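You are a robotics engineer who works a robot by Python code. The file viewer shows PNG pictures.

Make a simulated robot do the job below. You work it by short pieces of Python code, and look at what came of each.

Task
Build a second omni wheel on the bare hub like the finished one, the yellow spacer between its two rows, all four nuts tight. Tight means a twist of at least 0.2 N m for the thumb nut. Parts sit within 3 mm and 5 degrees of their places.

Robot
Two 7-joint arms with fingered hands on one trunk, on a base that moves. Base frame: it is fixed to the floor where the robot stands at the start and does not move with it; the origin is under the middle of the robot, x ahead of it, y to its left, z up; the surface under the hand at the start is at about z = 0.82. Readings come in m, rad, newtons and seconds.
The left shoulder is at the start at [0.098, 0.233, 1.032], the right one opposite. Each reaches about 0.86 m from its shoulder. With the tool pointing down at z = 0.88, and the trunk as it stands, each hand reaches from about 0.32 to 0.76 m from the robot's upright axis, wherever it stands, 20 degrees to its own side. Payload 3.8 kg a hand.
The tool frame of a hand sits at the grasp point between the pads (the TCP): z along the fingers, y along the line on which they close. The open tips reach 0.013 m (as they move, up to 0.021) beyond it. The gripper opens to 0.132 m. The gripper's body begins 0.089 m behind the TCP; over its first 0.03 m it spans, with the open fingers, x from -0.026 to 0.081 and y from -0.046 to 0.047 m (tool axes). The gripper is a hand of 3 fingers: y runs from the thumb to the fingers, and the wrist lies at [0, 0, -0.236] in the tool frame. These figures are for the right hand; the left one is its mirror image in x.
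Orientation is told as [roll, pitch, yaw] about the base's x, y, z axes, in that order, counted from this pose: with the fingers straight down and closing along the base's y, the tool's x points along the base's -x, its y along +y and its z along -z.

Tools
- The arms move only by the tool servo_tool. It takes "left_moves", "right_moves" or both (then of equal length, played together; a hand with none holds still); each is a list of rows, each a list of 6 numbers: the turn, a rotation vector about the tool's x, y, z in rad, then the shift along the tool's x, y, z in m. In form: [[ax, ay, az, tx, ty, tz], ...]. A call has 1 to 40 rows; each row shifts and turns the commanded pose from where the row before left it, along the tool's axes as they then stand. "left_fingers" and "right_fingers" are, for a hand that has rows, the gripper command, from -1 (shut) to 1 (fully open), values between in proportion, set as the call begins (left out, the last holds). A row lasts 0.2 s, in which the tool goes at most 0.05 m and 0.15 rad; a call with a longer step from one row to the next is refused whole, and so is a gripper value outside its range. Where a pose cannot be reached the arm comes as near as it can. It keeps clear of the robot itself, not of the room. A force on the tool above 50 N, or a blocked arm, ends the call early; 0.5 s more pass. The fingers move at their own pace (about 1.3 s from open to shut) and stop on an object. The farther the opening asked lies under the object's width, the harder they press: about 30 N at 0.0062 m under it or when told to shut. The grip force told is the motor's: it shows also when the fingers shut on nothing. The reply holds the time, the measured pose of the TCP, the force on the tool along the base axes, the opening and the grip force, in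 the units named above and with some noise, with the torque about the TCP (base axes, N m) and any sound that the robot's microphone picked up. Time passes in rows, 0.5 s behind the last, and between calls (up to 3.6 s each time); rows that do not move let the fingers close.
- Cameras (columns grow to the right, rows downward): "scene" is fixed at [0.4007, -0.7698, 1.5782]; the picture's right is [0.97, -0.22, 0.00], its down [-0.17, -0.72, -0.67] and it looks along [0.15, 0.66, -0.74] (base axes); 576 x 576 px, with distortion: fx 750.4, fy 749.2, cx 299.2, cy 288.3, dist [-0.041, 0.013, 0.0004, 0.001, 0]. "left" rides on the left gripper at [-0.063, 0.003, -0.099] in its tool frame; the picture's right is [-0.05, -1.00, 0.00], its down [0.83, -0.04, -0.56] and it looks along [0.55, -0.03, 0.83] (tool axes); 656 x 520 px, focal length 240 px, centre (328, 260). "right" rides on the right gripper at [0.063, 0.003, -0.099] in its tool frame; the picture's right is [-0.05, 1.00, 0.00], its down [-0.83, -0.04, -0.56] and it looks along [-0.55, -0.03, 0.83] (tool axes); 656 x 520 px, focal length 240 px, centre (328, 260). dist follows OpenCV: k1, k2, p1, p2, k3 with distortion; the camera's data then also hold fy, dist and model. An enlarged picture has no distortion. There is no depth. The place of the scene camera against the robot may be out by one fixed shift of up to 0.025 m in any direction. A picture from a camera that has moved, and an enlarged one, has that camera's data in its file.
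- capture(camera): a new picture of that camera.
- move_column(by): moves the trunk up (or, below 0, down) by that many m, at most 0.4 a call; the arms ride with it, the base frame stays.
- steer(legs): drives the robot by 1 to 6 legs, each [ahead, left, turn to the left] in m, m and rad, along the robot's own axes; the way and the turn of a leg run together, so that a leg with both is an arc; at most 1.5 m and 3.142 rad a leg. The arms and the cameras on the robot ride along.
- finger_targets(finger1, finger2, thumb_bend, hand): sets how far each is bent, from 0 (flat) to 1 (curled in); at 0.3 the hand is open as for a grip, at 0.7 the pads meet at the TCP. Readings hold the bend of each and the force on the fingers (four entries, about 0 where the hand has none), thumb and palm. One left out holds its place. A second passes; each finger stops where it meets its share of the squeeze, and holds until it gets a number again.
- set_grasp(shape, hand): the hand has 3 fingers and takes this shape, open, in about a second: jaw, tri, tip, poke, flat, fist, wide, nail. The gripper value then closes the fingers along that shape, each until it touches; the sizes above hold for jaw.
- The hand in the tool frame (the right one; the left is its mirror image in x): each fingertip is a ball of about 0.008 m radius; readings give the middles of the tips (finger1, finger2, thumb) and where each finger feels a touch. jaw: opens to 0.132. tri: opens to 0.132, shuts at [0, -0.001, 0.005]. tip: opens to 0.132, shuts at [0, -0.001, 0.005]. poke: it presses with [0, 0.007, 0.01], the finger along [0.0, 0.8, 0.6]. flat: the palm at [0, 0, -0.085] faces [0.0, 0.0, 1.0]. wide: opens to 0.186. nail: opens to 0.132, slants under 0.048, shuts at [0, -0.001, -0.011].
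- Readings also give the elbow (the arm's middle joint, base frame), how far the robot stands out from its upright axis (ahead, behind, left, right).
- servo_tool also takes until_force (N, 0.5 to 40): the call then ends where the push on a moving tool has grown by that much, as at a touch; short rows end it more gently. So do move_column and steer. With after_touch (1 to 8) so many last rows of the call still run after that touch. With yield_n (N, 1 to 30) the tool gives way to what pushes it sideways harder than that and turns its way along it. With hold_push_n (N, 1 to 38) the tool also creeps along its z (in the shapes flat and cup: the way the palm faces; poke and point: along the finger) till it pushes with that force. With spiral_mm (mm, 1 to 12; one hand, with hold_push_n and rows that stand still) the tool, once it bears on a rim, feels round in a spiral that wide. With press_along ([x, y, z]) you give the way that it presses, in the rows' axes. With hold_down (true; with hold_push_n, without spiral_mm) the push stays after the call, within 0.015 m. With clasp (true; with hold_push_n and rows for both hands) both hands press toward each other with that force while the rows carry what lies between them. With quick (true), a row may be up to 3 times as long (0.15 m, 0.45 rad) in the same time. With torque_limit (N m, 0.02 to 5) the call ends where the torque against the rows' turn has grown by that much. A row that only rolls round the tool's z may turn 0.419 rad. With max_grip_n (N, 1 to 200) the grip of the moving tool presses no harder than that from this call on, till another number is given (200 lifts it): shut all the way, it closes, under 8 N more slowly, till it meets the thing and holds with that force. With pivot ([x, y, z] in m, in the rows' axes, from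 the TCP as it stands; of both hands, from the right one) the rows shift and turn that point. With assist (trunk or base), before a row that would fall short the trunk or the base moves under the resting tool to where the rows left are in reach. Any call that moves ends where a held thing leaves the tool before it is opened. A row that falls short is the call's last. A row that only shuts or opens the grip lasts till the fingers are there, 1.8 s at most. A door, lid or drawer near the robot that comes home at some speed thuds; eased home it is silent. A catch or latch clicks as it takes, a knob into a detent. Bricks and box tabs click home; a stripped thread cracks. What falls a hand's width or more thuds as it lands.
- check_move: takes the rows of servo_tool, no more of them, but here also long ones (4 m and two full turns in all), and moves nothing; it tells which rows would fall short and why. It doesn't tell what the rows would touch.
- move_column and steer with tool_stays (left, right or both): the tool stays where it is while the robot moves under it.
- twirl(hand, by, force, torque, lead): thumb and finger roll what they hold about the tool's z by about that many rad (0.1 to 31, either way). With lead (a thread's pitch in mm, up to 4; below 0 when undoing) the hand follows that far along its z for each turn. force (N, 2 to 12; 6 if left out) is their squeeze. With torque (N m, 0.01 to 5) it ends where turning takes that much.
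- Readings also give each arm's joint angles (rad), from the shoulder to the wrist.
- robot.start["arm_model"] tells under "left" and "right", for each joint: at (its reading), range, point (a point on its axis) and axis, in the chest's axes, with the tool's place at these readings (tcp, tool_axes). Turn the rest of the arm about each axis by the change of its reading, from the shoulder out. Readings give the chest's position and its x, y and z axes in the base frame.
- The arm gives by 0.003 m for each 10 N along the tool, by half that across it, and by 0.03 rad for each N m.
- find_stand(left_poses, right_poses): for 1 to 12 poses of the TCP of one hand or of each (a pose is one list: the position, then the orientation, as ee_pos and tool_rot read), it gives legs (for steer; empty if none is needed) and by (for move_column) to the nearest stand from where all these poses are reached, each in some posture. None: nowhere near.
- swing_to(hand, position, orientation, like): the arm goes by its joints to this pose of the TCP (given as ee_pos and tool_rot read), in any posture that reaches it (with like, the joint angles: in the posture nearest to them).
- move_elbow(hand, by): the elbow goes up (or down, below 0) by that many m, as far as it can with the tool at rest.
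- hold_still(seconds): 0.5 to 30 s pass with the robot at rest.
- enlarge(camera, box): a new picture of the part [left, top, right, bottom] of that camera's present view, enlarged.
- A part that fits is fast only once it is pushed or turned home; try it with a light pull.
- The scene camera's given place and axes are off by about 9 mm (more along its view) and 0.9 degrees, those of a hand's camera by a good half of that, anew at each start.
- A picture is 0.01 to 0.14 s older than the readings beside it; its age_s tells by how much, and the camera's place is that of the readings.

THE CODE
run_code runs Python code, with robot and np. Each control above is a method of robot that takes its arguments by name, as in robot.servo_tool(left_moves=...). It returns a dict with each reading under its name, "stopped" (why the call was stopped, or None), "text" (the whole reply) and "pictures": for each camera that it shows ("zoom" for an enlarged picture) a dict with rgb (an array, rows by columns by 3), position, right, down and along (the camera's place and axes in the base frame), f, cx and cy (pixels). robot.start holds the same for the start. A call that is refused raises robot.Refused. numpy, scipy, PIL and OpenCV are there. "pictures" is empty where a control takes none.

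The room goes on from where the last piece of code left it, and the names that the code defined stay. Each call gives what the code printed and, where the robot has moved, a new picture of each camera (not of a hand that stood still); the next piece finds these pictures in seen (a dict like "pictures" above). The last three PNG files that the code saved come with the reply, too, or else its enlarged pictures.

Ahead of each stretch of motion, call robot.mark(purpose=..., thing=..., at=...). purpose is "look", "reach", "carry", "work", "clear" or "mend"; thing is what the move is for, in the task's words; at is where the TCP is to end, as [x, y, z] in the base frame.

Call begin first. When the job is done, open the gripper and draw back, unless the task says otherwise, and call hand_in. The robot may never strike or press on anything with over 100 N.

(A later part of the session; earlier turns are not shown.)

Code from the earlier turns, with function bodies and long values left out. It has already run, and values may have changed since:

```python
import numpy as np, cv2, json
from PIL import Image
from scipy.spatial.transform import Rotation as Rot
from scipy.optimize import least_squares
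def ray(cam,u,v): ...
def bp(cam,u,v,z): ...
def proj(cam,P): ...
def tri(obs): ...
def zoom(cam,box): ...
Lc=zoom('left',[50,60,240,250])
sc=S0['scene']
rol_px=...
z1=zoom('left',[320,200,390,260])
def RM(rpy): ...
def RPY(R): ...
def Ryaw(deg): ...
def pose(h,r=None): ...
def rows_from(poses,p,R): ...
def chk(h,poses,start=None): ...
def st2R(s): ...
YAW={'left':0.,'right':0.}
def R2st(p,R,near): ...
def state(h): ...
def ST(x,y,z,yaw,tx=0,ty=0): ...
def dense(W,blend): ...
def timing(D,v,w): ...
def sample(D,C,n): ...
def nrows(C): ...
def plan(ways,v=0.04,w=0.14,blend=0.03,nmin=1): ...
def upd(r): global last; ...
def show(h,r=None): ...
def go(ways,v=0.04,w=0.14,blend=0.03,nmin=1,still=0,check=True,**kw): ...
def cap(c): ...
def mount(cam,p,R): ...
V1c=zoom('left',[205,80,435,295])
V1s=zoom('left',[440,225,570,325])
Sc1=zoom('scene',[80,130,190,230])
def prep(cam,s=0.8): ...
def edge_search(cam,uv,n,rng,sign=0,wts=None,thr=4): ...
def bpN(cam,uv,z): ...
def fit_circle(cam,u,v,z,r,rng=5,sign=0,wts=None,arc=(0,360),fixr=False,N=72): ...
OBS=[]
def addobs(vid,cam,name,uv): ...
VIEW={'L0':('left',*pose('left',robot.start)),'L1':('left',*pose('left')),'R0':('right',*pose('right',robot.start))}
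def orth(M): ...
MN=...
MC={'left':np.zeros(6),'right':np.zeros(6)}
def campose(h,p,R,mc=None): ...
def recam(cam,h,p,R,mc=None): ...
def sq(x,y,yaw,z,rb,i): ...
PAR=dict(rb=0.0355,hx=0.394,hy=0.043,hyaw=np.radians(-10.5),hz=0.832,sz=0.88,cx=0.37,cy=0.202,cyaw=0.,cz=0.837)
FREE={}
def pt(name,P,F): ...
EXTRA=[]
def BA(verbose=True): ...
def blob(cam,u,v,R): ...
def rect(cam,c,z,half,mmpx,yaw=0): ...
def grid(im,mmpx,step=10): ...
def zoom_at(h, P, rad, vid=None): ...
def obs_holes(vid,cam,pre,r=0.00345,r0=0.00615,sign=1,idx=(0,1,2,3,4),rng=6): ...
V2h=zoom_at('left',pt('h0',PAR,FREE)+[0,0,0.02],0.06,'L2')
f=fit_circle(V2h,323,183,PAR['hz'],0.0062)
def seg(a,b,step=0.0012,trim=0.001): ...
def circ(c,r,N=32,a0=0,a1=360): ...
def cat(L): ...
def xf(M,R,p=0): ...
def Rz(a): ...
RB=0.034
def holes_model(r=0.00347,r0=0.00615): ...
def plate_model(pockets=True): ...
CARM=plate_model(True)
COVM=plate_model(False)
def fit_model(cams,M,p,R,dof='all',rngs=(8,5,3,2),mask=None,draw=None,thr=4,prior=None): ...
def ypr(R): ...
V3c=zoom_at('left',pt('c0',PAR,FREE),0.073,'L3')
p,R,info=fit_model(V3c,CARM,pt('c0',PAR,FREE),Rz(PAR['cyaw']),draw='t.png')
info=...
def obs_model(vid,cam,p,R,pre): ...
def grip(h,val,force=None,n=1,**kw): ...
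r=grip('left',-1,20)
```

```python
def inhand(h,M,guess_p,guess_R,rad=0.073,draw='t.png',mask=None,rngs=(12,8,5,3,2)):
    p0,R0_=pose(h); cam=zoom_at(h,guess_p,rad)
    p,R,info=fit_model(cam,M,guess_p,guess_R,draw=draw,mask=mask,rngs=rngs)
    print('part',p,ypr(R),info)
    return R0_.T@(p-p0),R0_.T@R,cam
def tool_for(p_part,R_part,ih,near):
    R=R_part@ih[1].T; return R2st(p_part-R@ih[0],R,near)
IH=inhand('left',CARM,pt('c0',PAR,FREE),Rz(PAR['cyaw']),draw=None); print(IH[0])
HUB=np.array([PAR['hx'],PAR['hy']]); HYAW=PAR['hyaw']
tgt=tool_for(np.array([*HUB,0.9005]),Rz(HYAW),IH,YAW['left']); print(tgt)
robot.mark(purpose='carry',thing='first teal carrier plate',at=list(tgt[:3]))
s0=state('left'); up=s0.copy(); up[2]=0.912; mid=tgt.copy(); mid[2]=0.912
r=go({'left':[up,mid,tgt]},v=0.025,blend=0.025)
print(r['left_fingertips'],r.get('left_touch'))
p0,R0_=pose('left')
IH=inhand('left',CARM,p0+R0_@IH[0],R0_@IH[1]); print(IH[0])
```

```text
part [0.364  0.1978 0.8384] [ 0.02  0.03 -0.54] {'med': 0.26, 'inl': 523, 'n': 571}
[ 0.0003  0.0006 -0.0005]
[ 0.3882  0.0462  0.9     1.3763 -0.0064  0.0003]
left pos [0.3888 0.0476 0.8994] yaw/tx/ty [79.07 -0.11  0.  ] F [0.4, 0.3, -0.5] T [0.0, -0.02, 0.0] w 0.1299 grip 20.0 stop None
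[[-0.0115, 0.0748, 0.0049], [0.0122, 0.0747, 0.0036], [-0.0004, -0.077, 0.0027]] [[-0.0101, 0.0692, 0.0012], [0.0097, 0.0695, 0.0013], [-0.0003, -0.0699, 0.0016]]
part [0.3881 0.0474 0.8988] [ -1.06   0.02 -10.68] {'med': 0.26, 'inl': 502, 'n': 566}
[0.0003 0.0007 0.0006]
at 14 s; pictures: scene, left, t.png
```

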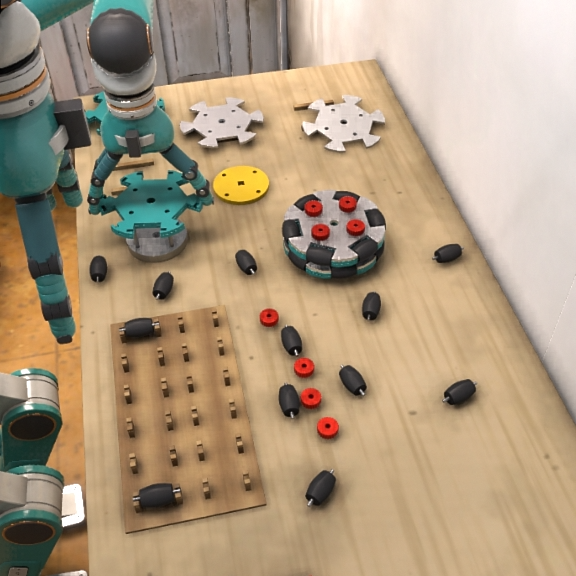

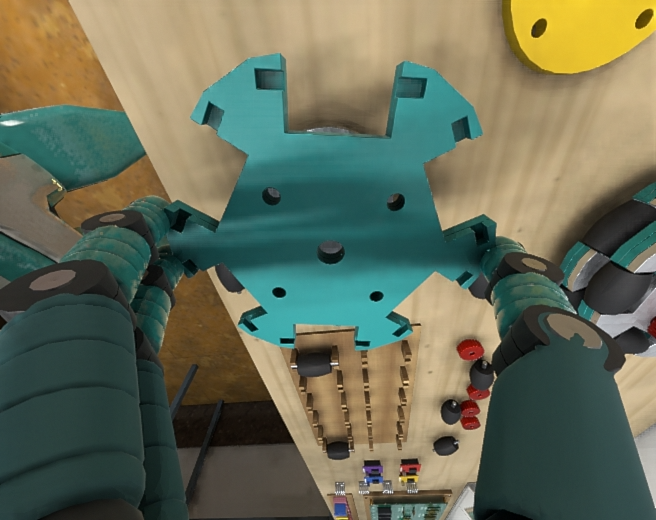

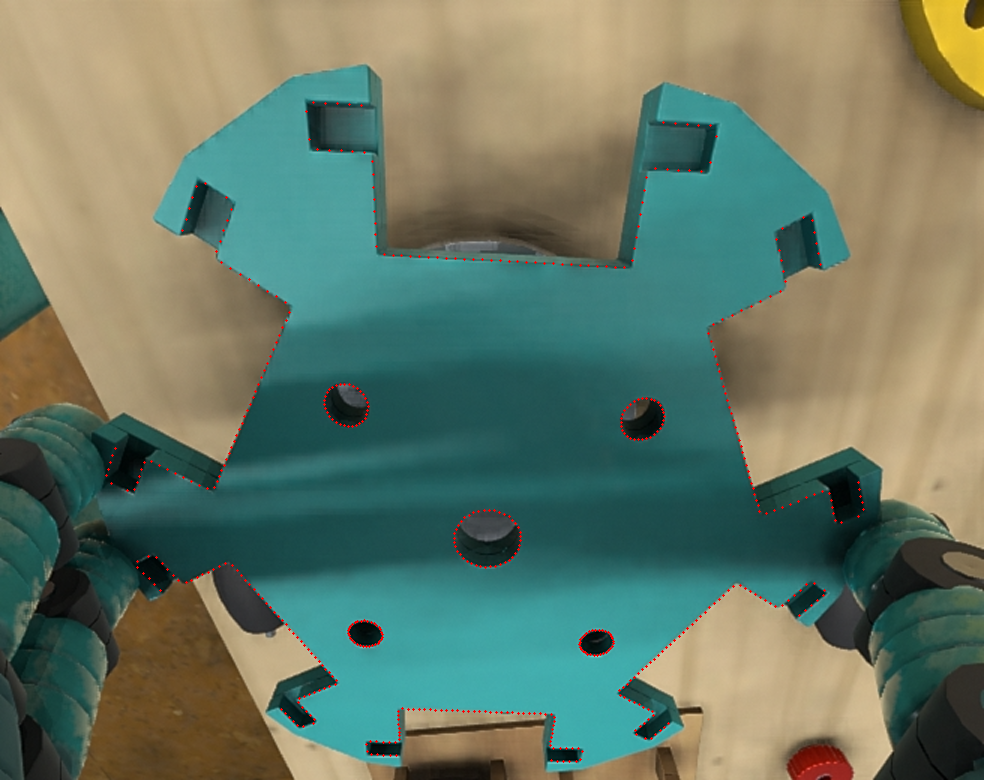

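```python
VIEW['L4']=('left',*pose('left'))
MN['scene']=(sc['position'].copy(),orth(np.stack([sc['right'],sc['down'],sc['along']],1))); MC['scene']=np.zeros(6)
VIEW['S']=('scene',np.zeros(3),np.eye(3))
DV={}
def BA(verbose=True):
    vids=sorted({o[0] for o in OBS}); keys=list(PAR); fk=list(FREE); hs=['left','right','scene']
    x0=np.concatenate([MC[h] for h in hs]+[[PAR[k] for k in keys]]+[DV.get(v,np.zeros(6)) for v in vids]+[FREE[k] for k in fk])
    def unpack(x):
        mc={h:x[6*i:6*i+6] for i,h in enumerate(hs)}; P=dict(zip(keys,x[18:18+len(keys)])); o=18+len(keys)
        dv={v:x[o+6*i:o+6*i+6] for i,v in enumerate(vids)}; o+=6*len(vids)
        return mc,P,dv,{k:x[o+3*i:o+3*i+3] for i,k in enumerate(fk)}
    def res(x):
        mc,P,dv,F=unpack(x); r=[]; cp={}; pc={}
        for v in vids:
            h,p,R=VIEW[v]; cp[v]=campose(h,p+dv[v][:3],Rot.from_rotvec(dv[v][3:]).as_matrix()@R,mc[h])
        for v,cam,n,uv in OBS:
            if n not in pc: pc[n]=pt(n,P,F)
            o,A=cp[v]; q=A.T@(pc[n]-o)
            r+=[(cam['cx']+cam['f']*q[0]/q[2]-uv[0])/0.6,(cam['cy']+cam['f']*q[1]/q[2]-uv[1])/0.6]
        for h in mc: r+=list(mc[h][:3]/(0.02 if h=='scene' else 0.007))+list(mc[h][3:]/(0.015 if h=='scene' else 0.007))
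        for v in vids: r+=list(dv[v][:3]/(1e-6 if v=='S' else 0.0006))+list(dv[v][3:]/(1e-6 if v=='S' else 0.0015))
        for e in EXTRA: r+=list(e(mc,P,F))
        return np.array(r)
    s=least_squares(res,x0,x_scale=1e-3,loss='soft_l1',f_scale=2.)
    mc,P,dv,F=unpack(s.x); cov=np.linalg.pinv(s.jac.T@s.jac,rcond=1e-18,hermitian=True); sd=np.sqrt(np.abs(np.diag(cov)))
    MC.update({k:v.copy() for k,v in mc.items()}); PAR.update(P); FREE.update({k:v.copy() for k,v in F.items()}); DV.update({k:v.copy() for k,v in dv.items()})
    if verbose:
        for i,h in enumerate(mc): print(h,(mc[h]*1e3).round(2),(sd[6*i:6*i+6]*1e3).round(2))
        print({k:(round(float(P[k]),5),round(float(sd[18+i]),5)) for i,k in enumerate(keys)})
        for v in vids[-8:]: print(v,(dv[v]*1e3).round(2))
        e=s.fun[:2*len(OBS)].reshape(-1,2)*0.6
        print('rms px',np.sqrt(np.mean(e**2)),'worst',[(OBS[i][0],OBS[i][2],e[i].round(1)) for i in np.argsort(-np.linalg.norm(e,axis=1))[:4]])
    return s
def vpose(v):
    h,p,R=VIEW[v]; d=DV.get(v,np.zeros(6)); return h,p+d[:3],Rot.from_rotvec(d[3:]).as_matrix()@R
def szoom(P,rad):
    full=recam(sc,*VIEW['S']); uv=proj(full,[P])[0]; d=np.linalg.norm(np.array(P)-full['position']); hw=max(48,750*rad/d)
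    uv=np.clip(uv,hw,576-hw)
    return recam(zoom('scene',[int(uv[0]-hw),int(uv[1]-hw),int(uv[0]+hw),int(uv[1]+hw)]),*VIEW['S'])
# scene obs from the earlier zoom
for n,p_,r_ in [('c1',(344,175),.00347),('c2',(357,273),.00347),('c3',(193,297),.00347),('c4',(184,197),.00347),('c0',(270,235),.00615)]:
    f=fit_circle(Sc1,*p_,0.838,r_,rng=4,sign=1); print(n,f['uv'],f['res']); addobs('S',Sc1,n,f['uv'])
Image.fromarray(cv2.resize(Sc1['rgb'][360:576,240:520],None,fx=4,fy=4,interpolation=cv2.INTER_CUBIC)).save('t.png')
V4s=zoom('left',[495,0,656,90]); Ss=zoom('scene',[195,140,291,236])
```

```text
c1 [344.0337 174.5976] 0.038267931278806705
c2 [357.4703 273.3363] 0.029659494614426914
c3 [193.1432 296.8335] 0.043025355794666216
c4 [184.0201 196.7865] 0.03929420421892328
c0 [269.9305 234.7227] 0.045869671542756764
at 14 s; pictures: t.png
```

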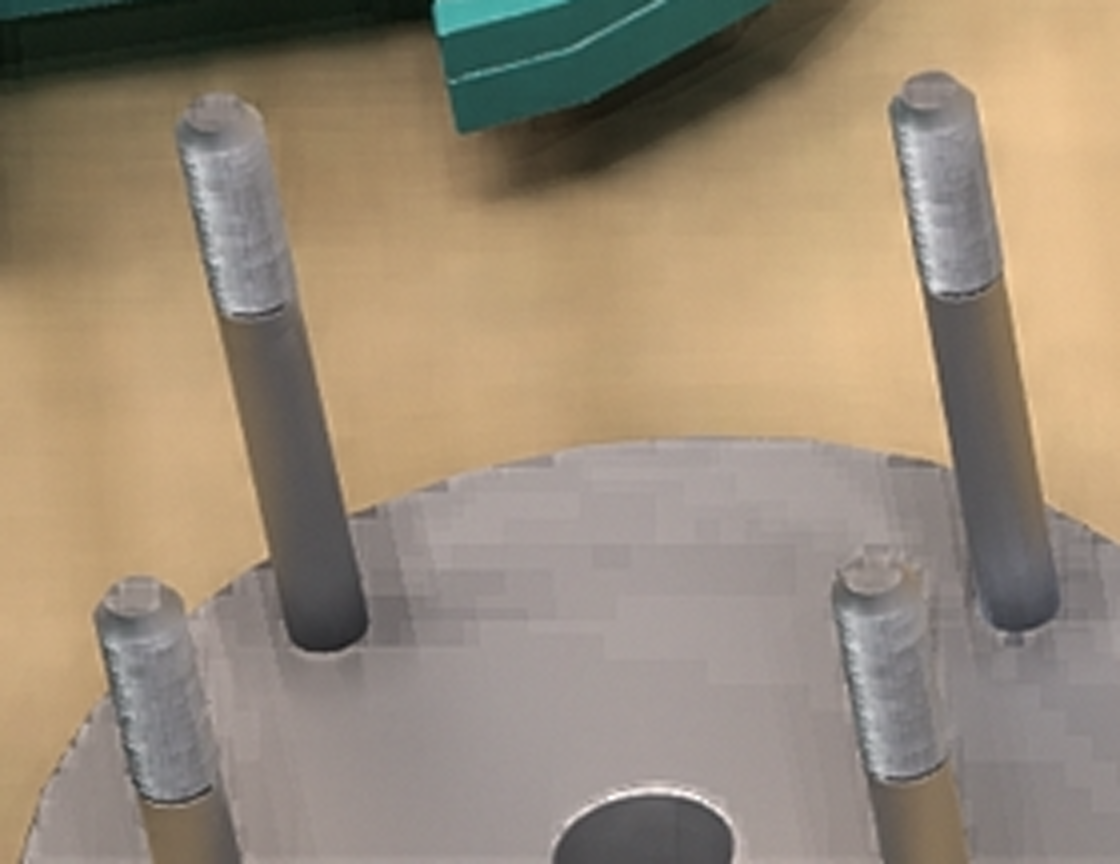

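```python
for n,p_ in [('s4',(294.1,387.9)),('s1',(472.6,382.4)),('s3',(274.1,508.6)),('s2',(458.4,503.1))]: addobs('S',Sc1,n,p_)
def pt(name,P,F):
    if name in F: return F[name]
    i=int(name[1]);k=name[0]
    if k=='s': return sq(P['hx'],P['hy'],P['hyaw'],P['sz'],P['rb'],i)
    return sq(P[k+'x'],P[k+'y'],P[k+'yaw'],P[k+'z'],P['rb'],i)
s=BA(False)
c=recam(V1s,*vpose('L1'))
Hs=np.array([fit_circle(c,*p_,0.826,0.00347,sign=1)['c'] for p_ in [(254,155),(530,187),(367,400),(120,374)]]); print(Hs)
cc=Hs.mean(0); print(cc,np.linalg.norm(Hs-cc,axis=1),np.degrees(np.arctan2(*(Hs-cc)[:,[1,0]].T)))
ang=np.arctan2(*(Hs-cc)[:,[1,0]].T); pyaw=np.angle(np.mean(np.exp(4j*(ang-np.pi/4))))/4
PAR.update(px=cc[0],py=cc[1],pyaw=pyaw,pz=0.826)
obs_holes('L1',c,'p',idx=(1,2,3,4),rng=10)
obs_holes('S',recam(Ss,*VIEW['S']),'p',idx=(1,2,3,4),rng=8)
c4=recam(V4s,*VIEW['L4'])
ii=[i for i in (1,2,3,4) if (lambda uv:20<uv[0]<636 and 20<uv[1]<500)(proj(c4,[pt('p%d'%i,PAR,FREE)])[0])]; print(ii)
obs_holes('L4',c4,'p',idx=ii,rng=15)
s=BA()
```

```text
[[0.5058 0.1618 0.826 ]
 [0.5544 0.1581 0.826 ]
 [0.5508 0.1095 0.826 ]
 [0.5021 0.1132 0.826 ]]
[0.5283 0.1356 0.826 ] [0.0345 0.0345 0.0345 0.0345] [ 130.7231   40.6463  -49.289  -139.3501]
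p 1 [0.3615 0.2819] 3.51 0.026 72
p 2 [ 0.3413 -0.3708] 3.5 0.029 72
p 3 [-0.3545 -0.2788] 3.51 0.031 72
p 4 [-0.3481  0.3676] 3.52 0.02 72
p 1 [-1.5957  3.9442] 3.43 0.025 72
p 2 [-1.6169  3.8038] 3.46 0.02 72
p 3 [-1.8323  3.7775] 3.46 0.016 72
p 4 [-1.7847  3.8822] 3.45 0.019 72
[2, 3]
p 2 [-0.361   3.4181] 3.57 0.024 72
p 3 [-1.2948  3.4391] 3.55 0.035 72
left [ 7.32  0.62 10.64 -4.35  4.85  3.24] [0.68 0.78 0.56 1.36 1.43 4.23]
right [-0.  0.  0. -0.  0.  0.] [7. 7. 7. 7. 7. 7.]
scene [ 7.44 13.95 -7.1  -0.23  3.7  -7.19] [3.88 1.82 2.29 1.68 1.6  4.33]
{'rb': (0.03399, 5e-05), 'hx': (0.38701, 0.0006), 'hy': (0.04576, 0.00067), 'hyaw': (-0.19446, 0.00445), 'hz': (0.83391, 0.0004), 'sz': (0.88111, 0.00039), 'cx': (0.36476, 0.00067), 'cy': (0.19747, 0.00064), 'cyaw': (-0.01456, 0.0044), 'cz': (0.83784, 0.0004), 'px': (0.52591, 0.00067), 'py': (0.13657, 0.00115), 'pyaw': (-0.0786, 0.00437), 'pz': (0.82806, 0.00045)}
L0 [ 0.01  0.12  0.08 -0.19 -0.36  0.28]
L1 [ 0.03 -0.24 -0.12 -0.21 -0.13 -0.59]
L2 [-0.19  1.4   0.01  0.25  0.    0.65]
L3 [-0.16 -0.02  0.27 -0.07  0.1   0.22]
L4 [ 0.31 -1.03 -0.31 -0.45  0.49 -0.72]
S [ 0.  0. -0. -0.  0. -0.]
rms px 0.1372229733935134 worst [('L1', 's2', array([-0.6,  0.1])), ('L1', 's3', array([0.5, 0.1])), ('S', 's4', array([-0.3, -0.3])), ('L2', 'c2', array([0.3, 0.2]))]
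at 14 s; pictures: none, as the robot has not moved
```

```python
HUB=np.array([PAR['hx'],PAR['hy']]); HYAW=PAR['hyaw']
cL=recam(IH[2],*vpose('L4'))
pL,RL,info=fit_model(cL,CARM,[0.388,0.0465,0.8985],Rz(HYAW)); print('hand ',(pL[:2]-HUB)*1e3,pL[2],ypr(RL),np.degrees(HYAW),info)
cS=szoom(pL,0.07)
pS,RS,info=fit_model(cS,CARM,pL,RL,dof='xyyaw',draw='t.png'); print('scene',(pS[:2]-HUB)*1e3,pS[2],ypr(RS),info)
pB,RB_,info=fit_model([cL,cS],CARM,pL,RL); print('both',(pB[:2]-HUB)*1e3,pB[2],ypr(RB_),info)
```

```text
hand  [ 1.5406 -0.0902] 0.8981606541112498 [ -1.12   0.09 -10.99] -11.14179945498448 {'med': 0.26, 'inl': 502, 'n': 566}
scene [ 1.5817 -0.0089] 0.8981606541112498 [ -1.12   0.09 -11.01] {'med': 0.4, 'inl': 482, 'n': 561}
both [ 1.564  -0.0496] 0.8981643153321024 [ -1.29   0.09 -10.99] {'med': 0.27, 'inl': 1025, 'n': 1130}
at 14 s; pictures: t.png
```

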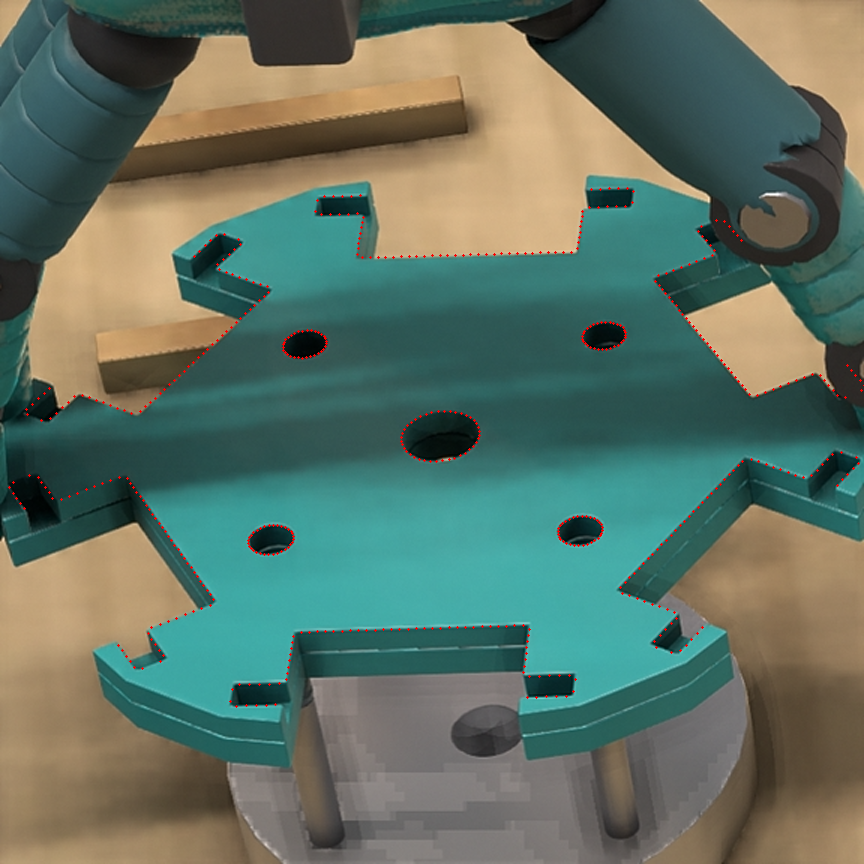

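```python
START={}
def plan(ways,v=0.04,w=0.14,blend=0.03,nmin=1):
    P={}
    for h,W in ways.items():
        s0=START.pop(h) if h in START else state(h)
        D=dense([s0]+list(W),blend); P[h]=(D,timing(D,v,w))
    n=max([nmin]+[nrows(C) for D,C in P.values()])
    out={}
    for h,(D,C) in P.items():
        S=sample(D,C,n); s0=D[0]
        out[h+'_moves']=rows_from([(s[:3],st2R(s)) for s in S],s0[:3],st2R(s0))
    return out
def dz(s,d):
    s=np.array(s,float); s[2]+=d; return s
_,pT,RT=vpose('L4')
ih=(RT.T@(pB-pT),RT.T@RB_)
t1=tool_for(np.array([*HUB,0.8945]),Rz(HYAW),ih,YAW['left']); t2=tool_for(np.array([*HUB,0.841]),Rz(HYAW),ih,YAW['left'])
print(t1,t2)
robot.mark(purpose='carry',thing='first teal carrier plate',at=list(dz(t2,0.003)[:3]))
START['left']=R2st(pT,RT,YAW['left'])
r=go({'left':[t1,t2]},v=0.004,w=0.02,blend=0.001,until_force=5)
print(r['left_fingertips'],r.get('left_touch'))
```

```text
[ 0.3875  0.0466  0.8954  1.3767 -0.0009 -0.0219] [ 0.3875  0.0466  0.8419  1.3767 -0.0009 -0.0219]
left pos [0.3879 0.0463 0.8446] yaw/tx/ty [78.95  0.17 -1.03] F [-0.3, 1.0, 1.3] T [0.02, -0.01, -0.02] w 0.1301 grip 20.5 stop stopped in row 17 (left hand): the force on the tool changed by as much as was asked; the commanded pose now lies on the row's line, as far along as the tool got
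[[-0.0115, 0.0748, 0.0049], [0.0124, 0.075, 0.0045], [-0.0004, -0.077, 0.0027]] [[-0.0106, 0.069, 0.0016], [0.0091, 0.0687, 0.0008], [0.0008, -0.0699, 0.001]]
at 18 s; pictures: scene, left
```

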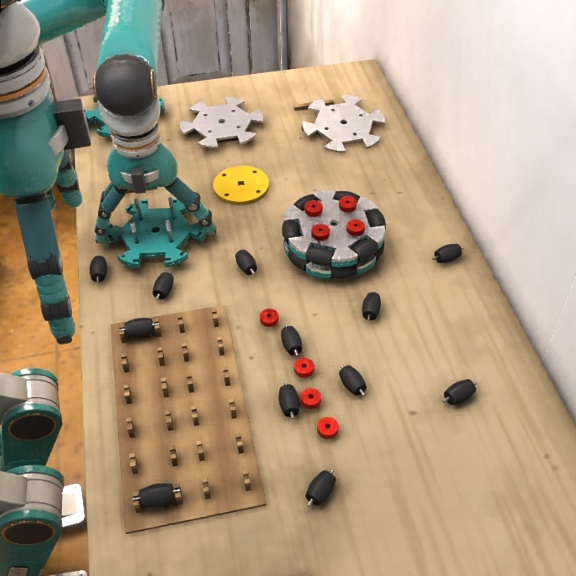

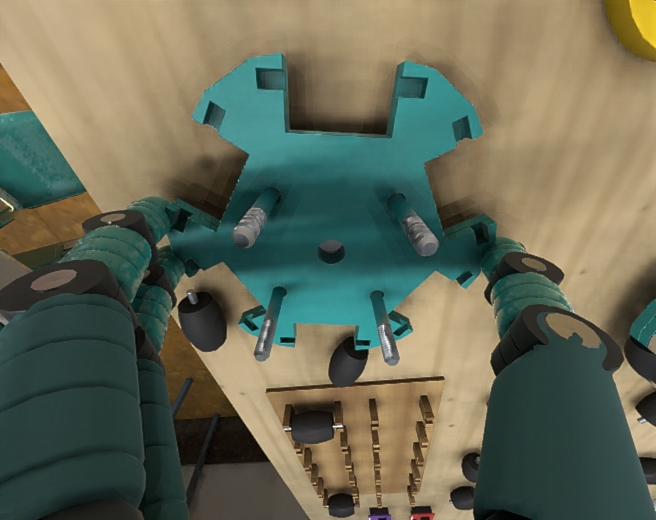

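```python
VIEW['L5']=('left',*pose('left'))
ca=recam(z1,*vpose('L0'))
A=bp(ca,121,241,0.832);B=bp(ca,498,294,0.832); print(A,B,np.linalg.norm(A-B))
ax=np.arctan2(*(B-A)[[1,0]])
Image.fromarray(grid(rect(ca,(A+B)/2,0.832,0.03,0.06,ax),0.06,5)).save('t.png')
PART={}
for n,g,z,M in [('cov1',(0.523,0.305),0.832,COVM),('cov2',(0.725,0.258),0.830,COVM),('car2',(0.367,0.364),0.838,CARM)]:
    px={'cov1':(221.8,121.3),'cov2':(343.7,122),'car2':(125,109)}[n]
    g=bp(recam(sc,*VIEW['S']),*px,z); cS=szoom(g,0.08); best=None
    for y0 in range(-90,90,4):
        P,T=xf(M,Rz(np.radians(y0)),g); uv=proj(cS,P); tg=proj(cS,P+T*1e-4)-uv; nn=np.c_[tg[:,1],-tg[:,0]]; nn/=np.linalg.norm(nn,axis=1)[:,None]
        q,ok,b=edge_search(cS,uv,nn,5); sc_=np.minimum(b,25).mean()
        if best is None or sc_>best[0]: best=(sc_,y0)
    p,R,info=fit_model(cS,M,g,Rz(np.radians(best[1])),dof='xyyaw',rngs=(10,6,4))
    print(n,best,p,ypr(R),info)
    p,R,info=fit_model(cS,M,p,R,dof='all',rngs=(8,5,3,2),draw=n+'.png' if n!='car2' else None); print(n,p,ypr(R),info); PART[n]=(p,R)
```

```text
[0.3048 0.0239 0.832 ] [ 0.2996 -0.0261  0.832 ] 0.050233911118426455
cov1 (np.float64(23.07237713780744), 2) [0.5231 0.2997 0.832 ] [0.   0.   0.65] {'med': 0.17, 'inl': 508, 'n': 516}
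cov1 [0.5232 0.3003 0.8316] [ 0.01 -0.1   0.6 ] {'med': 0.14, 'inl': 513, 'n': 516}
cov2 (np.float64(14.614806924334209), 62) [0.722  0.2473 0.83  ] [ 0.    0.   59.27] {'med': 1.45, 'inl': 102, 'n': 324}
cov2 [0.7214 0.249  0.8316] [ 3.08 -5.55 61.82] {'med': 0.13, 'inl': 514, 'n': 516}
car2 (np.float64(4.983536538176908), -62) [0.3645 0.3664 0.838 ] [  0.     0.   -59.06] {'med': 0.55, 'inl': 108, 'n': 196}
car2 [0.3645 0.3664 0.838 ] [  0.08  -0.16 -59.23] {'med': 0.26, 'inl': 118, 'n': 177}
at 18 s; pictures: t.png, cov1.png, cov2.png
```

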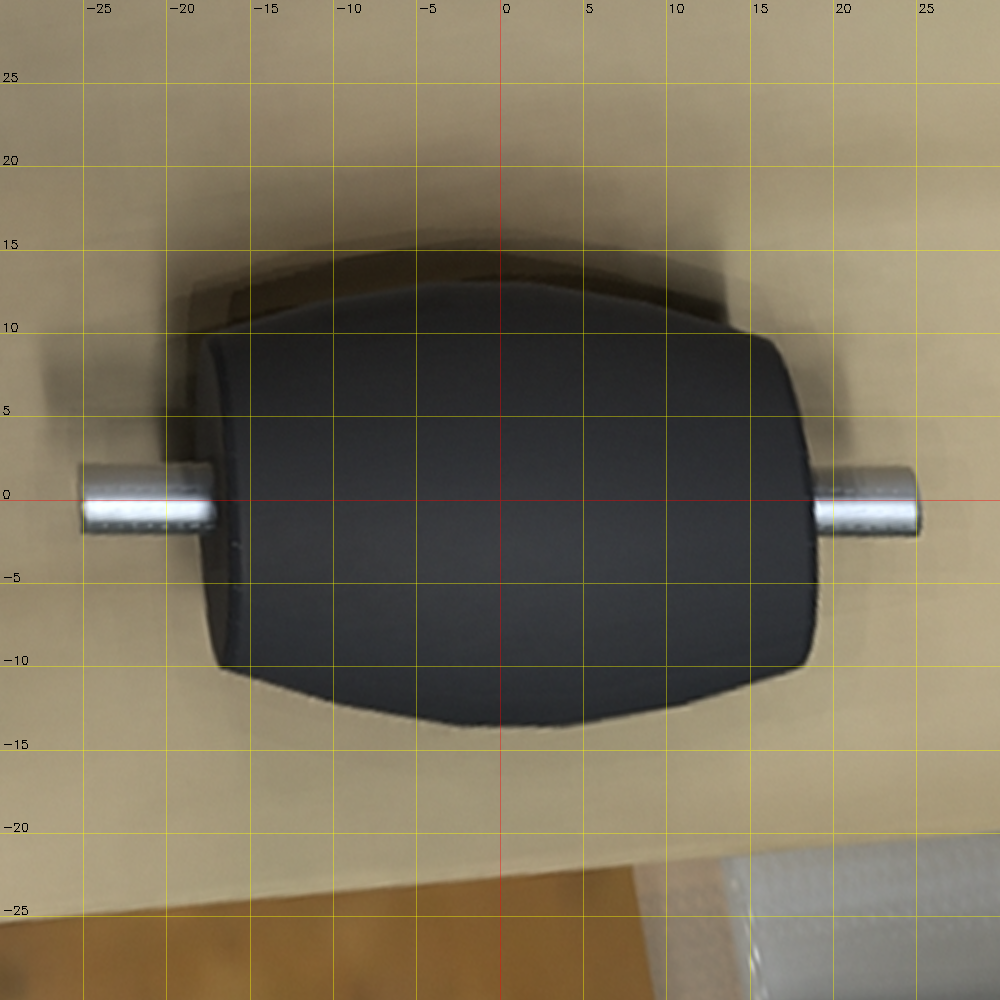

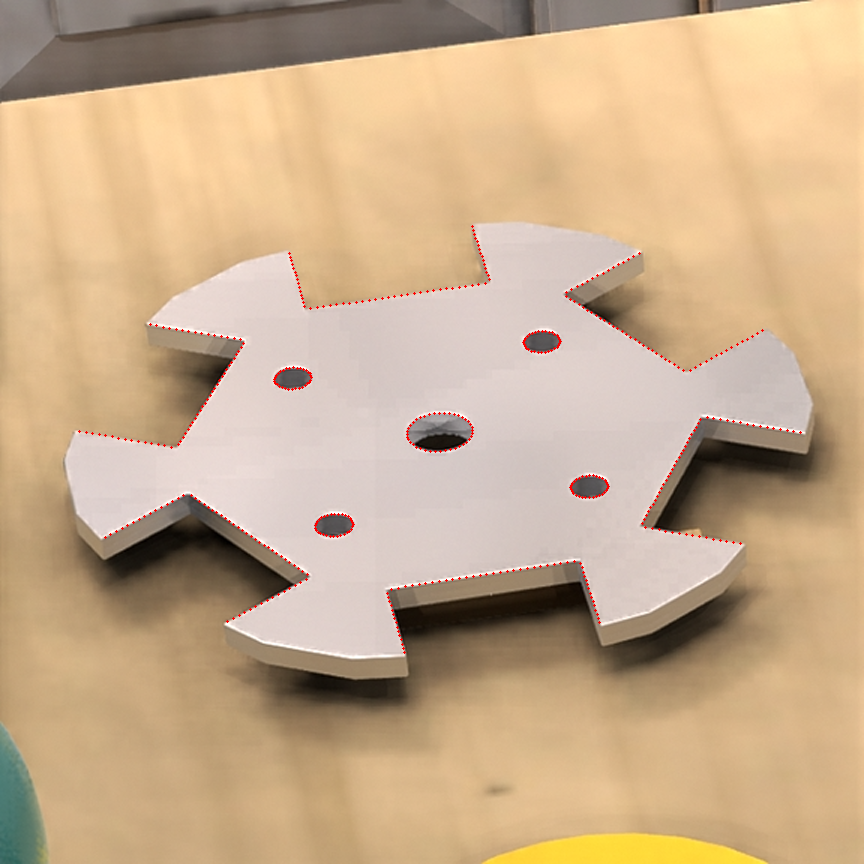

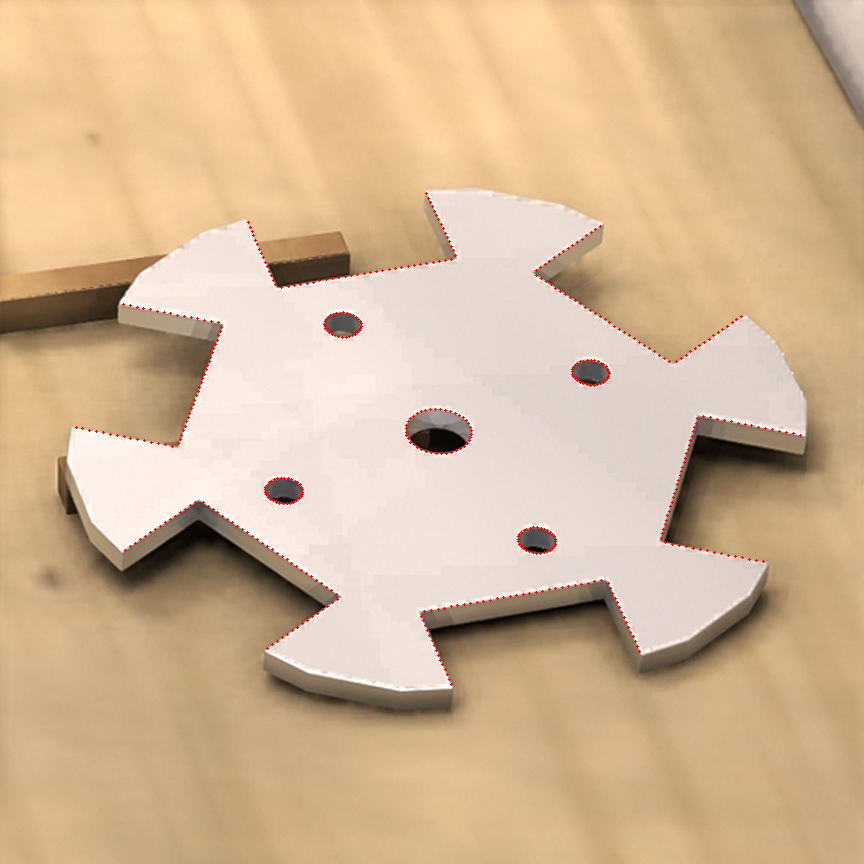

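```python
robot.mark(purpose='clear',thing='first teal carrier plate',at=[0.388,0.046,0.845])
r=grip('left',0.68)
robot.mark(purpose='reach',thing='roller',at=[0.388,-0.054,0.84])
r=upd(robot.set_grasp(shape='tip',hand='right'))
print(r['right_fingertips'],r['right_width'],r['right_bend'])
def rprof(s): return 0.012-0.003*(s/0.017)**2
def roller_pts(cam,c,u):
    # silhouette and rim points of a roller (centre c, unit axis u): world points, tangents, kind
    o=cam['position']; P=[];T=[];K=[]
    v=o-c; vs=v@u; vp=v-vs*u; dp=np.linalg.norm(vp); e1=vp/dp; e2=np.cross(u,e1)
    def sil(s,r,dr,kind):
        k=(r+dr*(vs-s))/dp
        if abs(k)>0.98: return
        for sg in (1,-1):
            n=k*e1+sg*np.sqrt(1-k*k)*e2; p=c+s*u+r*n; N=n-dr*u
            t=np.cross(N,o-p); P.append(p);T.append(t/np.linalg.norm(t));K.append(kind)
    for s in np.linspace(-0.016,0.016,27): sil(s,rprof(s)-0.00005,-0.006*s/0.017**2,0)
    for sg in (1,-1):
        near=sg*vs>0.017
        for s in np.linspace(0.018,0.0245,8):
            hid=(not near) and (s-0.017)<0.009*abs(vs-sg*s)/dp+0.0005
            if not hid: sil(sg*s,0.002,0,1)
        for a in np.radians(np.arange(0,360,9)):
            n=np.cos(a)*e1+np.sin(a)*e2; t=np.cross(u,n)
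            front=(n+sg*0.353*u)@(o-(c+sg*0.017*u+0.009*n))>0
            if near!=front and abs(np.sin(a))>0.35: P.append(c+sg*0.017*u+0.009*n);T.append(t);K.append(2)
        for a in np.radians(np.arange(0,360,20)):
            n=np.cos(a)*e1+np.sin(a)*e2; t=np.cross(u,n)
            nearp=sg*vs>0.025
            hid=(not near) and 0.008<0.007*abs(vs-sg*0.025)/dp+0.0005
            if (not hid) and (nearp or np.cos(a)>0): P.append(c+sg*0.025*u+0.002*n);T.append(t);K.append(3)
    return np.array(P),np.array(T),np.array(K)
def uax(a,b): return np.array([np.cos(a)*np.cos(b),np.sin(a)*np.cos(b),np.sin(b)])
def fit_roller(cams,x,idx=(0,1,3),rngs=(10,6,4,3,2),draw=None,mask=None,thr=4,pri=None):
    if isinstance(cams,dict): cams=[cams]
    x=np.array(x,float); idx=list(idx); xi=x.copy()
    for rg in rngs:
        D=[]; u=uax(x[3],x[4]); F=np.stack([u,np.cross([0,0,1],u)/np.cos(x[4]),np.cross(u,np.cross([0,0,1],u))/np.cos(x[4])],1)
        for cam in cams:
            P,T,K=roller_pts(cam,x[:3],u); uv=proj(cam,P); tg=proj(cam,P+T*1e-4)-uv; n=np.c_[tg[:,1],-tg[:,0]]; n/=np.linalg.norm(n,axis=1)[:,None]+1e-12
            q,ok,b=edge_search(cam,uv,n,rg,thr=thr)
            if mask is not None: ok&=mask(cam,uv,P,K)
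            D.append((cam,((P-x[:3])@F)[ok],q[ok],n[ok]))
        def f(d):
            y=x.copy(); y[idx]+=d; u=uax(y[3],y[4]); F=np.stack([u,np.cross([0,0,1],u)/np.cos(y[4]),np.cross(u,np.cross([0,0,1],u))/np.cos(y[4])],1)
            r=[((proj(cam,L@F.T+y[:3])-q)*n).sum(1) for cam,L,q,n in D]
            if pri is not None: r.append((y-xi)[idx]/np.array(pri)[idx])
            return np.concatenate(r)
        s=least_squares(f,np.zeros(len(idx)),loss='cauchy',f_scale=max(0.5,rg/4),x_scale=[1e-3 if i<3 else 3e-2 for i in idx]); x[idx]+=s.x
    info=dict(med=round(float(np.median(np.abs(s.fun))),2),inl=int((np.abs(s.fun)<1).sum()),n=len(s.fun))
    if draw is not None:
        ims=[]
        for cam in cams:
            im=cam['rgb'].copy(); uv=proj(cam,roller_pts(cam,x[:3],uax(x[3],x[4]))[0])
            for a,b in uv: cv2.circle(im,(int(round(a)),int(round(b))),1,(255,0,0),-1)
            c=proj(cam,[x[:3]])[0]; hw=int(max(60,np.abs(uv-c).max()*1.35))
            ims.append(cv2.resize(cv2.getRectSubPix(im,(2*hw,2*hw),(float(c[0]),float(c[1]))),(draw[1],draw[1]),interpolation=cv2.INTER_CUBIC))
        draw[0].extend(ims)
    return x,info
def sheet(ims,name,cols=4):
    while len(ims)%cols: ims=ims+[np.zeros_like(ims[0])]
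    Image.fromarray(np.concatenate([np.concatenate(ims[i:i+cols],1) for i in range(0,len(ims),cols)],0)).save(name)
def find_roller(cam,g,ang=None):
    best=None
    for a in (range(0,180,12) if ang is None else [ang]):
        x,info=fit_roller(cam,[*g,np.radians(a),0],rngs=(12,7,4,2))
        if best is None or info['inl']>best[1]['inl']: best=(x,info)
    return best
ROL={};ims=[]
for k,px in rol_px.items():
    z=0.832 if k not in 'kl' else 0.838
    g=bp(recam(sc,*VIEW['S']),*px,z); cS=szoom(g,0.03)
    x,info=find_roller(cS,g); x,info=fit_roller(cS,x,rngs=(3,2),draw=(ims,280)); ROL[k]=x
    print(k,x[:3],np.degrees(x[3]).round(1)%180,info)
sheet(ims,'t.png')
```

```text
left pos [0.3879 0.0463 0.8443] yaw/tx/ty [79.01  0.   -1.15] F [0.0, -0.5, 0.0] T [0.02, 0.0, 0.0] w 0.1572 grip 0.0 stop None
  tips [[-0.0118, 0.0861, -0.0012], [0.0127, 0.0862, -0.0024], [0.0007, -0.0878, -0.0046]] ff [0.0, 0.1, 0.0, 0.1, 0.1, 0.0] touch None
[[0.012, 0.0747, 0.0051], [-0.0124, 0.0737, 0.0048], [-0.0001, -0.0744, 0.0035]] 0.1319 [0.3, 0.3, 0.3]
a [ 0.3021 -0.0013  0.832 ] 83.9 {'med': 0.33, 'inl': 99, 'n': 107}
b [ 0.3853 -0.0537  0.832 ] 64.2 {'med': 0.39, 'inl': 102, 'n': 111}
c [ 0.5016 -0.0364  0.832 ] 104.0 {'med': 0.28, 'inl': 112, 'n': 119}
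d [ 0.6455 -0.1537  0.832 ] 64.2 {'med': 0.3, 'inl': 102, 'n': 111}
e [ 0.7779 -0.0854  0.832 ] 11.8 {'med': 0.32, 'inl': 106, 'n': 115}
f [ 0.5314 -0.1849  0.832 ] 93.3 {'med': 0.32, 'inl': 116, 'n': 123}
g [ 0.589  -0.2612  0.832 ] 106.8 {'med': 0.36, 'inl': 117, 'n': 124}
h [ 0.5085 -0.2717  0.832 ] 86.6 {'med': 0.41, 'inl': 109, 'n': 119}
i [ 0.7076 -0.3073  0.832 ] 18.0 {'med': 0.42, 'inl': 115, 'n': 118}
j [ 0.5166 -0.3887  0.832 ] 43.8 {'med': 0.43, 'inl': 106, 'n': 124}
k [ 0.3479 -0.1241  0.838 ] 179.3 {'med': 0.38, 'inl': 89, 'n': 115}
l [ 0.3445 -0.3599  0.838 ] 179.2 {'med': 0.4, 'inl': 122, 'n': 137}
at 20 s; pictures: scene, left, t.png
```

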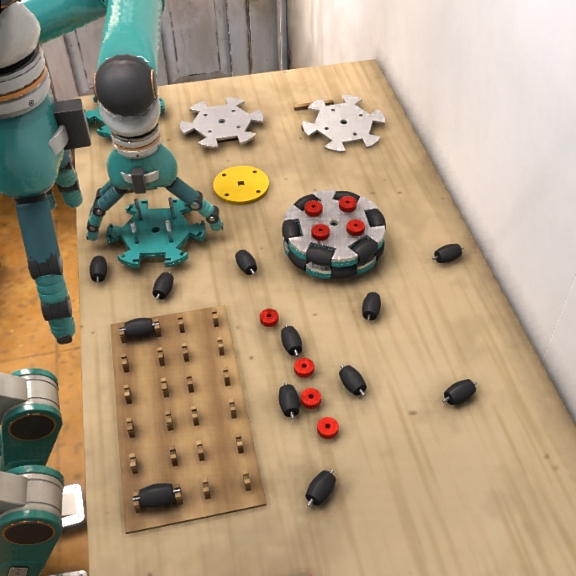

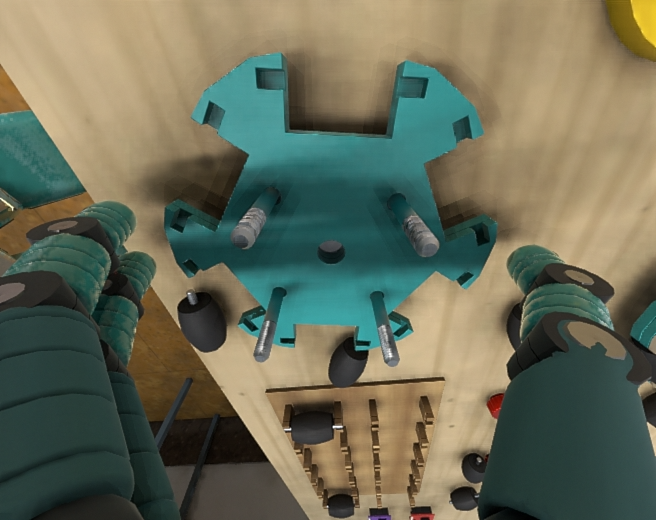

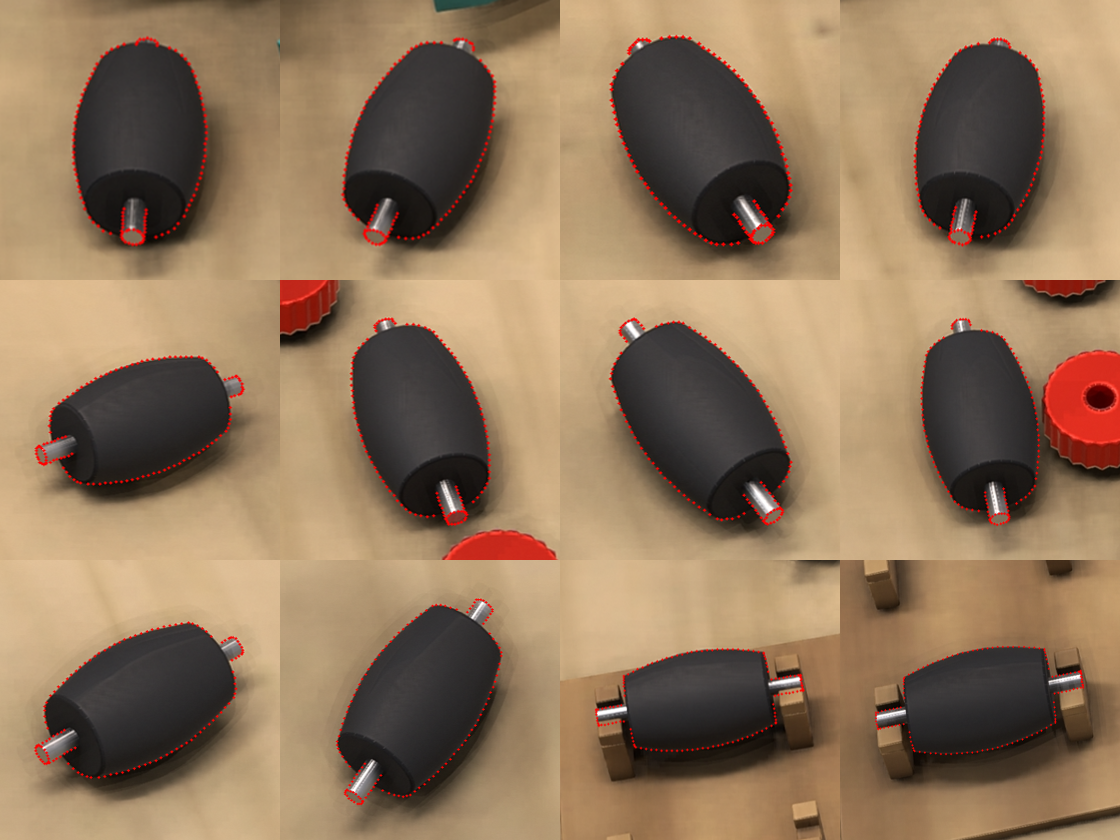

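```python
RAX=0.0601
def win(theta,r=RAX): return np.array([*(HUB+r*np.array([np.cos(np.radians(theta)),np.sin(np.radians(theta))]))])
WIN1=[(np.degrees(HYAW)+30+60*k)%360 for k in range(6)]; print(WIN1)
def chkS(h,Ss):
    # long rows: split turns so that the way round is kept
    s0=state(h); L=[]
    for s in Ss:
        n=int(np.ceil(abs(s[3]-s0[3])/0.8))or 1
        L+=[s0+(s-s0)*(i+1)/n for i in range(n)]; s0=s
    return chk(h,[(s[:3],st2R(s)) for s in L])['text'].split('\n')[0][:260]
for th in WIN1:
    for yaw in (th-90,th-450,th+90,th-270):
        if -140<yaw<300:
            inside='thumb' if round(yaw-th+90)%360==0 else 'fing'
            for tilt in (0,20):
                tx=tilt*(-1 if inside=='thumb' else 1)
                s=ST(*win(th),0.853,yaw,-tx); 
                lean=-st2R(s)[:2,2]@np.array([np.cos(np.radians(th)),np.sin(np.radians(th))])
                print(round(th),round(yaw),inside,tilt,round(lean,2),chkS('right',[ST(0.385,-0.054,0.9,40),ST(*win(th),0.9,yaw),s]))
```

```text
1, 2, 3, 4, 5 (row 1: joint 2 at its end (1 is at the shoulder); short by 0.086 m and 0.175 rad; another posture of the arm reaches the last pose; with assist the robot looks for a place from which the rows are in reach)
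19 109 fing 0 0.0 right hand would fall short: row 1, 2, 3, 4 (row 1: joint 2 at its end (1 is at the shoulder); short by 0.086 m and 0.175 rad; the last pose is in reach with the trunk moved by 0.15 m; with assist the robot looks for a place from which the rows are in reach)
19 109 fing 20 0.34 right hand would fall short: row 1, 2, 3, 4 (row 1: joint 2 at its end (1 is at the shoulder); short by 0.086 m and 0.175 rad; another posture of the arm reaches the last pose; with assist the robot looks for a place from which the rows are in reach)
79 -11 thumb 0 0.0 right hand would fall short: row 1, 2, 3, 4 (row 1: joint 2 at its end (1 is at the shoulder); short by 0.086 m and 0.175 rad; the last pose is in reach with the trunk moved by 0.15 m; with assist the robot looks for a place from which the rows are in reach)
79 -11 thumb 20 0.34 right hand would fall short: row 1, 2, 3, 4 (row 1: joint 2 at its end (1 is at the shoulder); short by 0.086 m and 0.175 rad; the last pose is in reach with the trunk moved by 0.15 m; with assist the robot looks for a place from which the rows are in reach)
79 169 fing 0 0.0 right hand would fall short: row 1, 2, 3, 4, 5 (row 1: joint 2 at its end (1 is at the shoulder); short by 0.086 m and 0.175 rad; the last pose is in reach with the trunk moved by 0.15 m; with assist the robot looks for a place from which the rows are in reach
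79 169 fing 20 0.34 right hand would fall short: row 1, 2, 3, 4, 5 (row 1: joint 2 at its end (1 is at the shoulder); short by 0.086 m and 0.175 rad; the last pose is in reach with the trunk moved by 0.15 m; with assist the robot looks for a place from which the rows are in reach
139 49 thumb 0 0.0 right hand would fall short: row 1, 2, 3 (row 1: joint 2 at its end (1 is at the shoulder); short by 0.086 m and 0.175 rad; the last pose is in reach with the trunk moved by 0.15 m; with assist the robot looks for a place from which the rows are in reach)
139 49 thumb 20 0.34 right hand would fall short: row 1, 2, 3 (row 1: joint 2 at its end (1 is at the shoulder); short by 0.086 m and 0.175 rad; another posture of the arm reaches the last pose; with assist the robot looks for a place from which the rows are in reach)
139 229 fing 0 0.0 right hand would fall short: row 1, 2, 3, 4, 5, 6, 7 (row 1: joint 2 at its end (1 is at the shoulder); short by 0.086 m and 0.175 rad; the last pose is in reach with the trunk moved by 0.15 m; with assist the robot looks for a place from which the rows are in
139 229 fing 20 0.34 right hand would fall short: row 1, 2, 3, 4, 5, 6, 7 (row 1: joint 2 at its end (1 is at the shoulder); short by 0.086 m and 0.175 rad; the last pose is in reach with the trunk moved by -0.05 m; with assist the robot looks for a place from which the rows are i
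139 -131 fing 0 0.0 right hand would fall short: row 1, 2, 3, 4, 5, 6 (row 1: joint 2 at its end (1 is at the shoulder); short by 0.086 m and 0.175 rad; the last pose is in reach with the trunk moved by 0.15 m; with assist the robot looks for a place from which the rows are in re
139 -131 fing 20 0.34 right hand would fall short: row 1, 2, 3, 4, 5, 6 (row 1: joint 2 at its end (1 is at the shoulder); short by 0.086 m and 0.175 rad; the last pose is in reach with the trunk moved by -0.05 m; with assist the robot looks for a place from which the rows are in r
199 109 thumb 0 0.0 right hand would fall short: row 1, 2, 3, 4 (row 1: joint 2 at its end (1 is at the shoulder); short by 0.086 m and 0.175 rad; the last pose is in reach with the trunk moved by 0.15 m; with assist the robot looks for a place from which the rows are in reach)
199 109 thumb 20 0.34 right hand would fall short: row 1, 2, 3, 4 (row 1: joint 2 at its end (1 is at the shoulder); short by 0.086 m and 0.175 rad; another posture of the arm reaches the last pose; with assist the robot looks for a place from which the rows are in reach)
199 289 fing 0 0.0 right hand would fall short: row 1, 2, 3, 4, 5, 6, 7, 8 (row 1: joint 2 at its end (1 is at the shoulder); short by 0.086 m and 0.175 rad; the last pose is in reach with the trunk moved by 0.15 m; with assist the robot looks for a place from which the rows are
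199 289 fing 20 0.34 right hand would fall short: row 1, 2, 3, 4, 5, 6, 7, 8 (row 1: joint 2 at its end (1 is at the shoulder); short by 0.086 m and 0.175 rad; another posture of the arm reaches the last pose; with assist the robot looks for a place from which the rows are in reac
199 -71 fing 0 0.0 right hand would fall short: row 1, 2, 3, 4, 5 (row 1: joint 2 at its end (1 is at the shoulder); short by 0.086 m and 0.175 rad; the last pose is in reach with the trunk moved by 0.15 m; with assist the robot looks for a place from which the rows are in reach
199 -71 fing 20 0.34 right hand would fall short: row 1, 2, 3, 4, 5 (row 1: joint 2 at its end (1 is at the shoulder); short by 0.086 m and 0.175 rad; another posture of the arm reaches the last pose; with assist the robot looks for a place from which the rows are in reach)
259 169 thumb 0 0.0 right hand would fall short: row 1, 2, 3, 4, 5 (row 1: joint 2 at its end (1 is at the shoulder); short by 0.086 m and 0.175 rad; the last pose is in reach with the trunk moved by 0.15 m; with assist the robot looks for a place from which the rows are in reach
259 169 thumb 20 0.34 right hand would fall short: row 1, 2, 3, 4, 5 (row 1: joint 2 at its end (1 is at the shoulder); short by 0.086 m and 0.175 rad; another posture of the arm reaches the last pose; with assist the robot looks for a place from which the rows are in reach)
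259 -11 fing 0 0.0 right hand would fall short: row 1, 2, 3, 4 (row 1: joint 2 at its end (1 is at the shoulder); short by 0.086 m and 0.175 rad; the last pose is in reach with the trunk moved by 0.15 m; with assist the robot looks for a place from which the rows are in reach)
259 -11 fing 20 0.34 right hand would fall short: row 1, 2, 3, 4 (row 1: joint 2 at its end (1 is at the shoulder); short by 0.086 m and 0.175 rad; another posture of the arm reaches the last pose; with assist the robot looks for a place from which the rows are in reach)
319 229 thumb 0 0.0 right hand would fall short: row 1, 2, 3, 4, 5, 6, 7 (row 1: joint 2 at its end (1 is at the shoulder); short by 0.086 m and 0.175 rad; the last pose is in reach with the trunk moved by 0.15 m; with assist the robot looks for a place from which the rows are in
319 229 thumb 20 0.34 right hand would fall short: row 1, 2, 3, 4, 5, 6, 7 (row 1: joint 2 at its end (1 is at the shoulder); short by 0.086 m and 0.175 rad; another posture of the arm reaches the last pose; with assist the robot looks for a place from which the rows are in reach)
319 -131 thumb 0 0.0 right hand would fall short: row 1, 2, 3, 4, 5, 6 (row 1: joint 2 at its end (1 is at the shoulder); short by 0.086 m and 0.175 rad; the last pose is in reach with the trunk moved by 0.15 m; with assist the robot looks for a place from which the rows are in re
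319 -131 thumb 20 0.34 right hand would fall short: row 1, 2, 3, 4, 5, 6 (row 1: joint 2 at its end (1 is at the shoulder); short by 0.086 m and 0.175 rad; another posture of the arm reaches the last pose; with assist the robot looks for a place from which the rows are in reach)
319 49 fing 0 0.0 right hand would fall short: row 1, 2, 3 (row 1: joint 2 at its end (1 is at the shoulder); short by 0.086 m and 0.175 rad; the last pose is in reach with the trunk moved by 0.15 m; with assist the robot looks for a place from which the rows are in reach)
319 49 fing 20 0.34 right hand would fall short: row 1, 2, 3 (row 1: joint 2 at its end (1 is at the shoulder); short by 0.086 m and 0.175 rad; another posture of the arm reaches the last pose; with assist the robot looks for a place from which the rows are in reach)
at 20 s; pictures: scene
```

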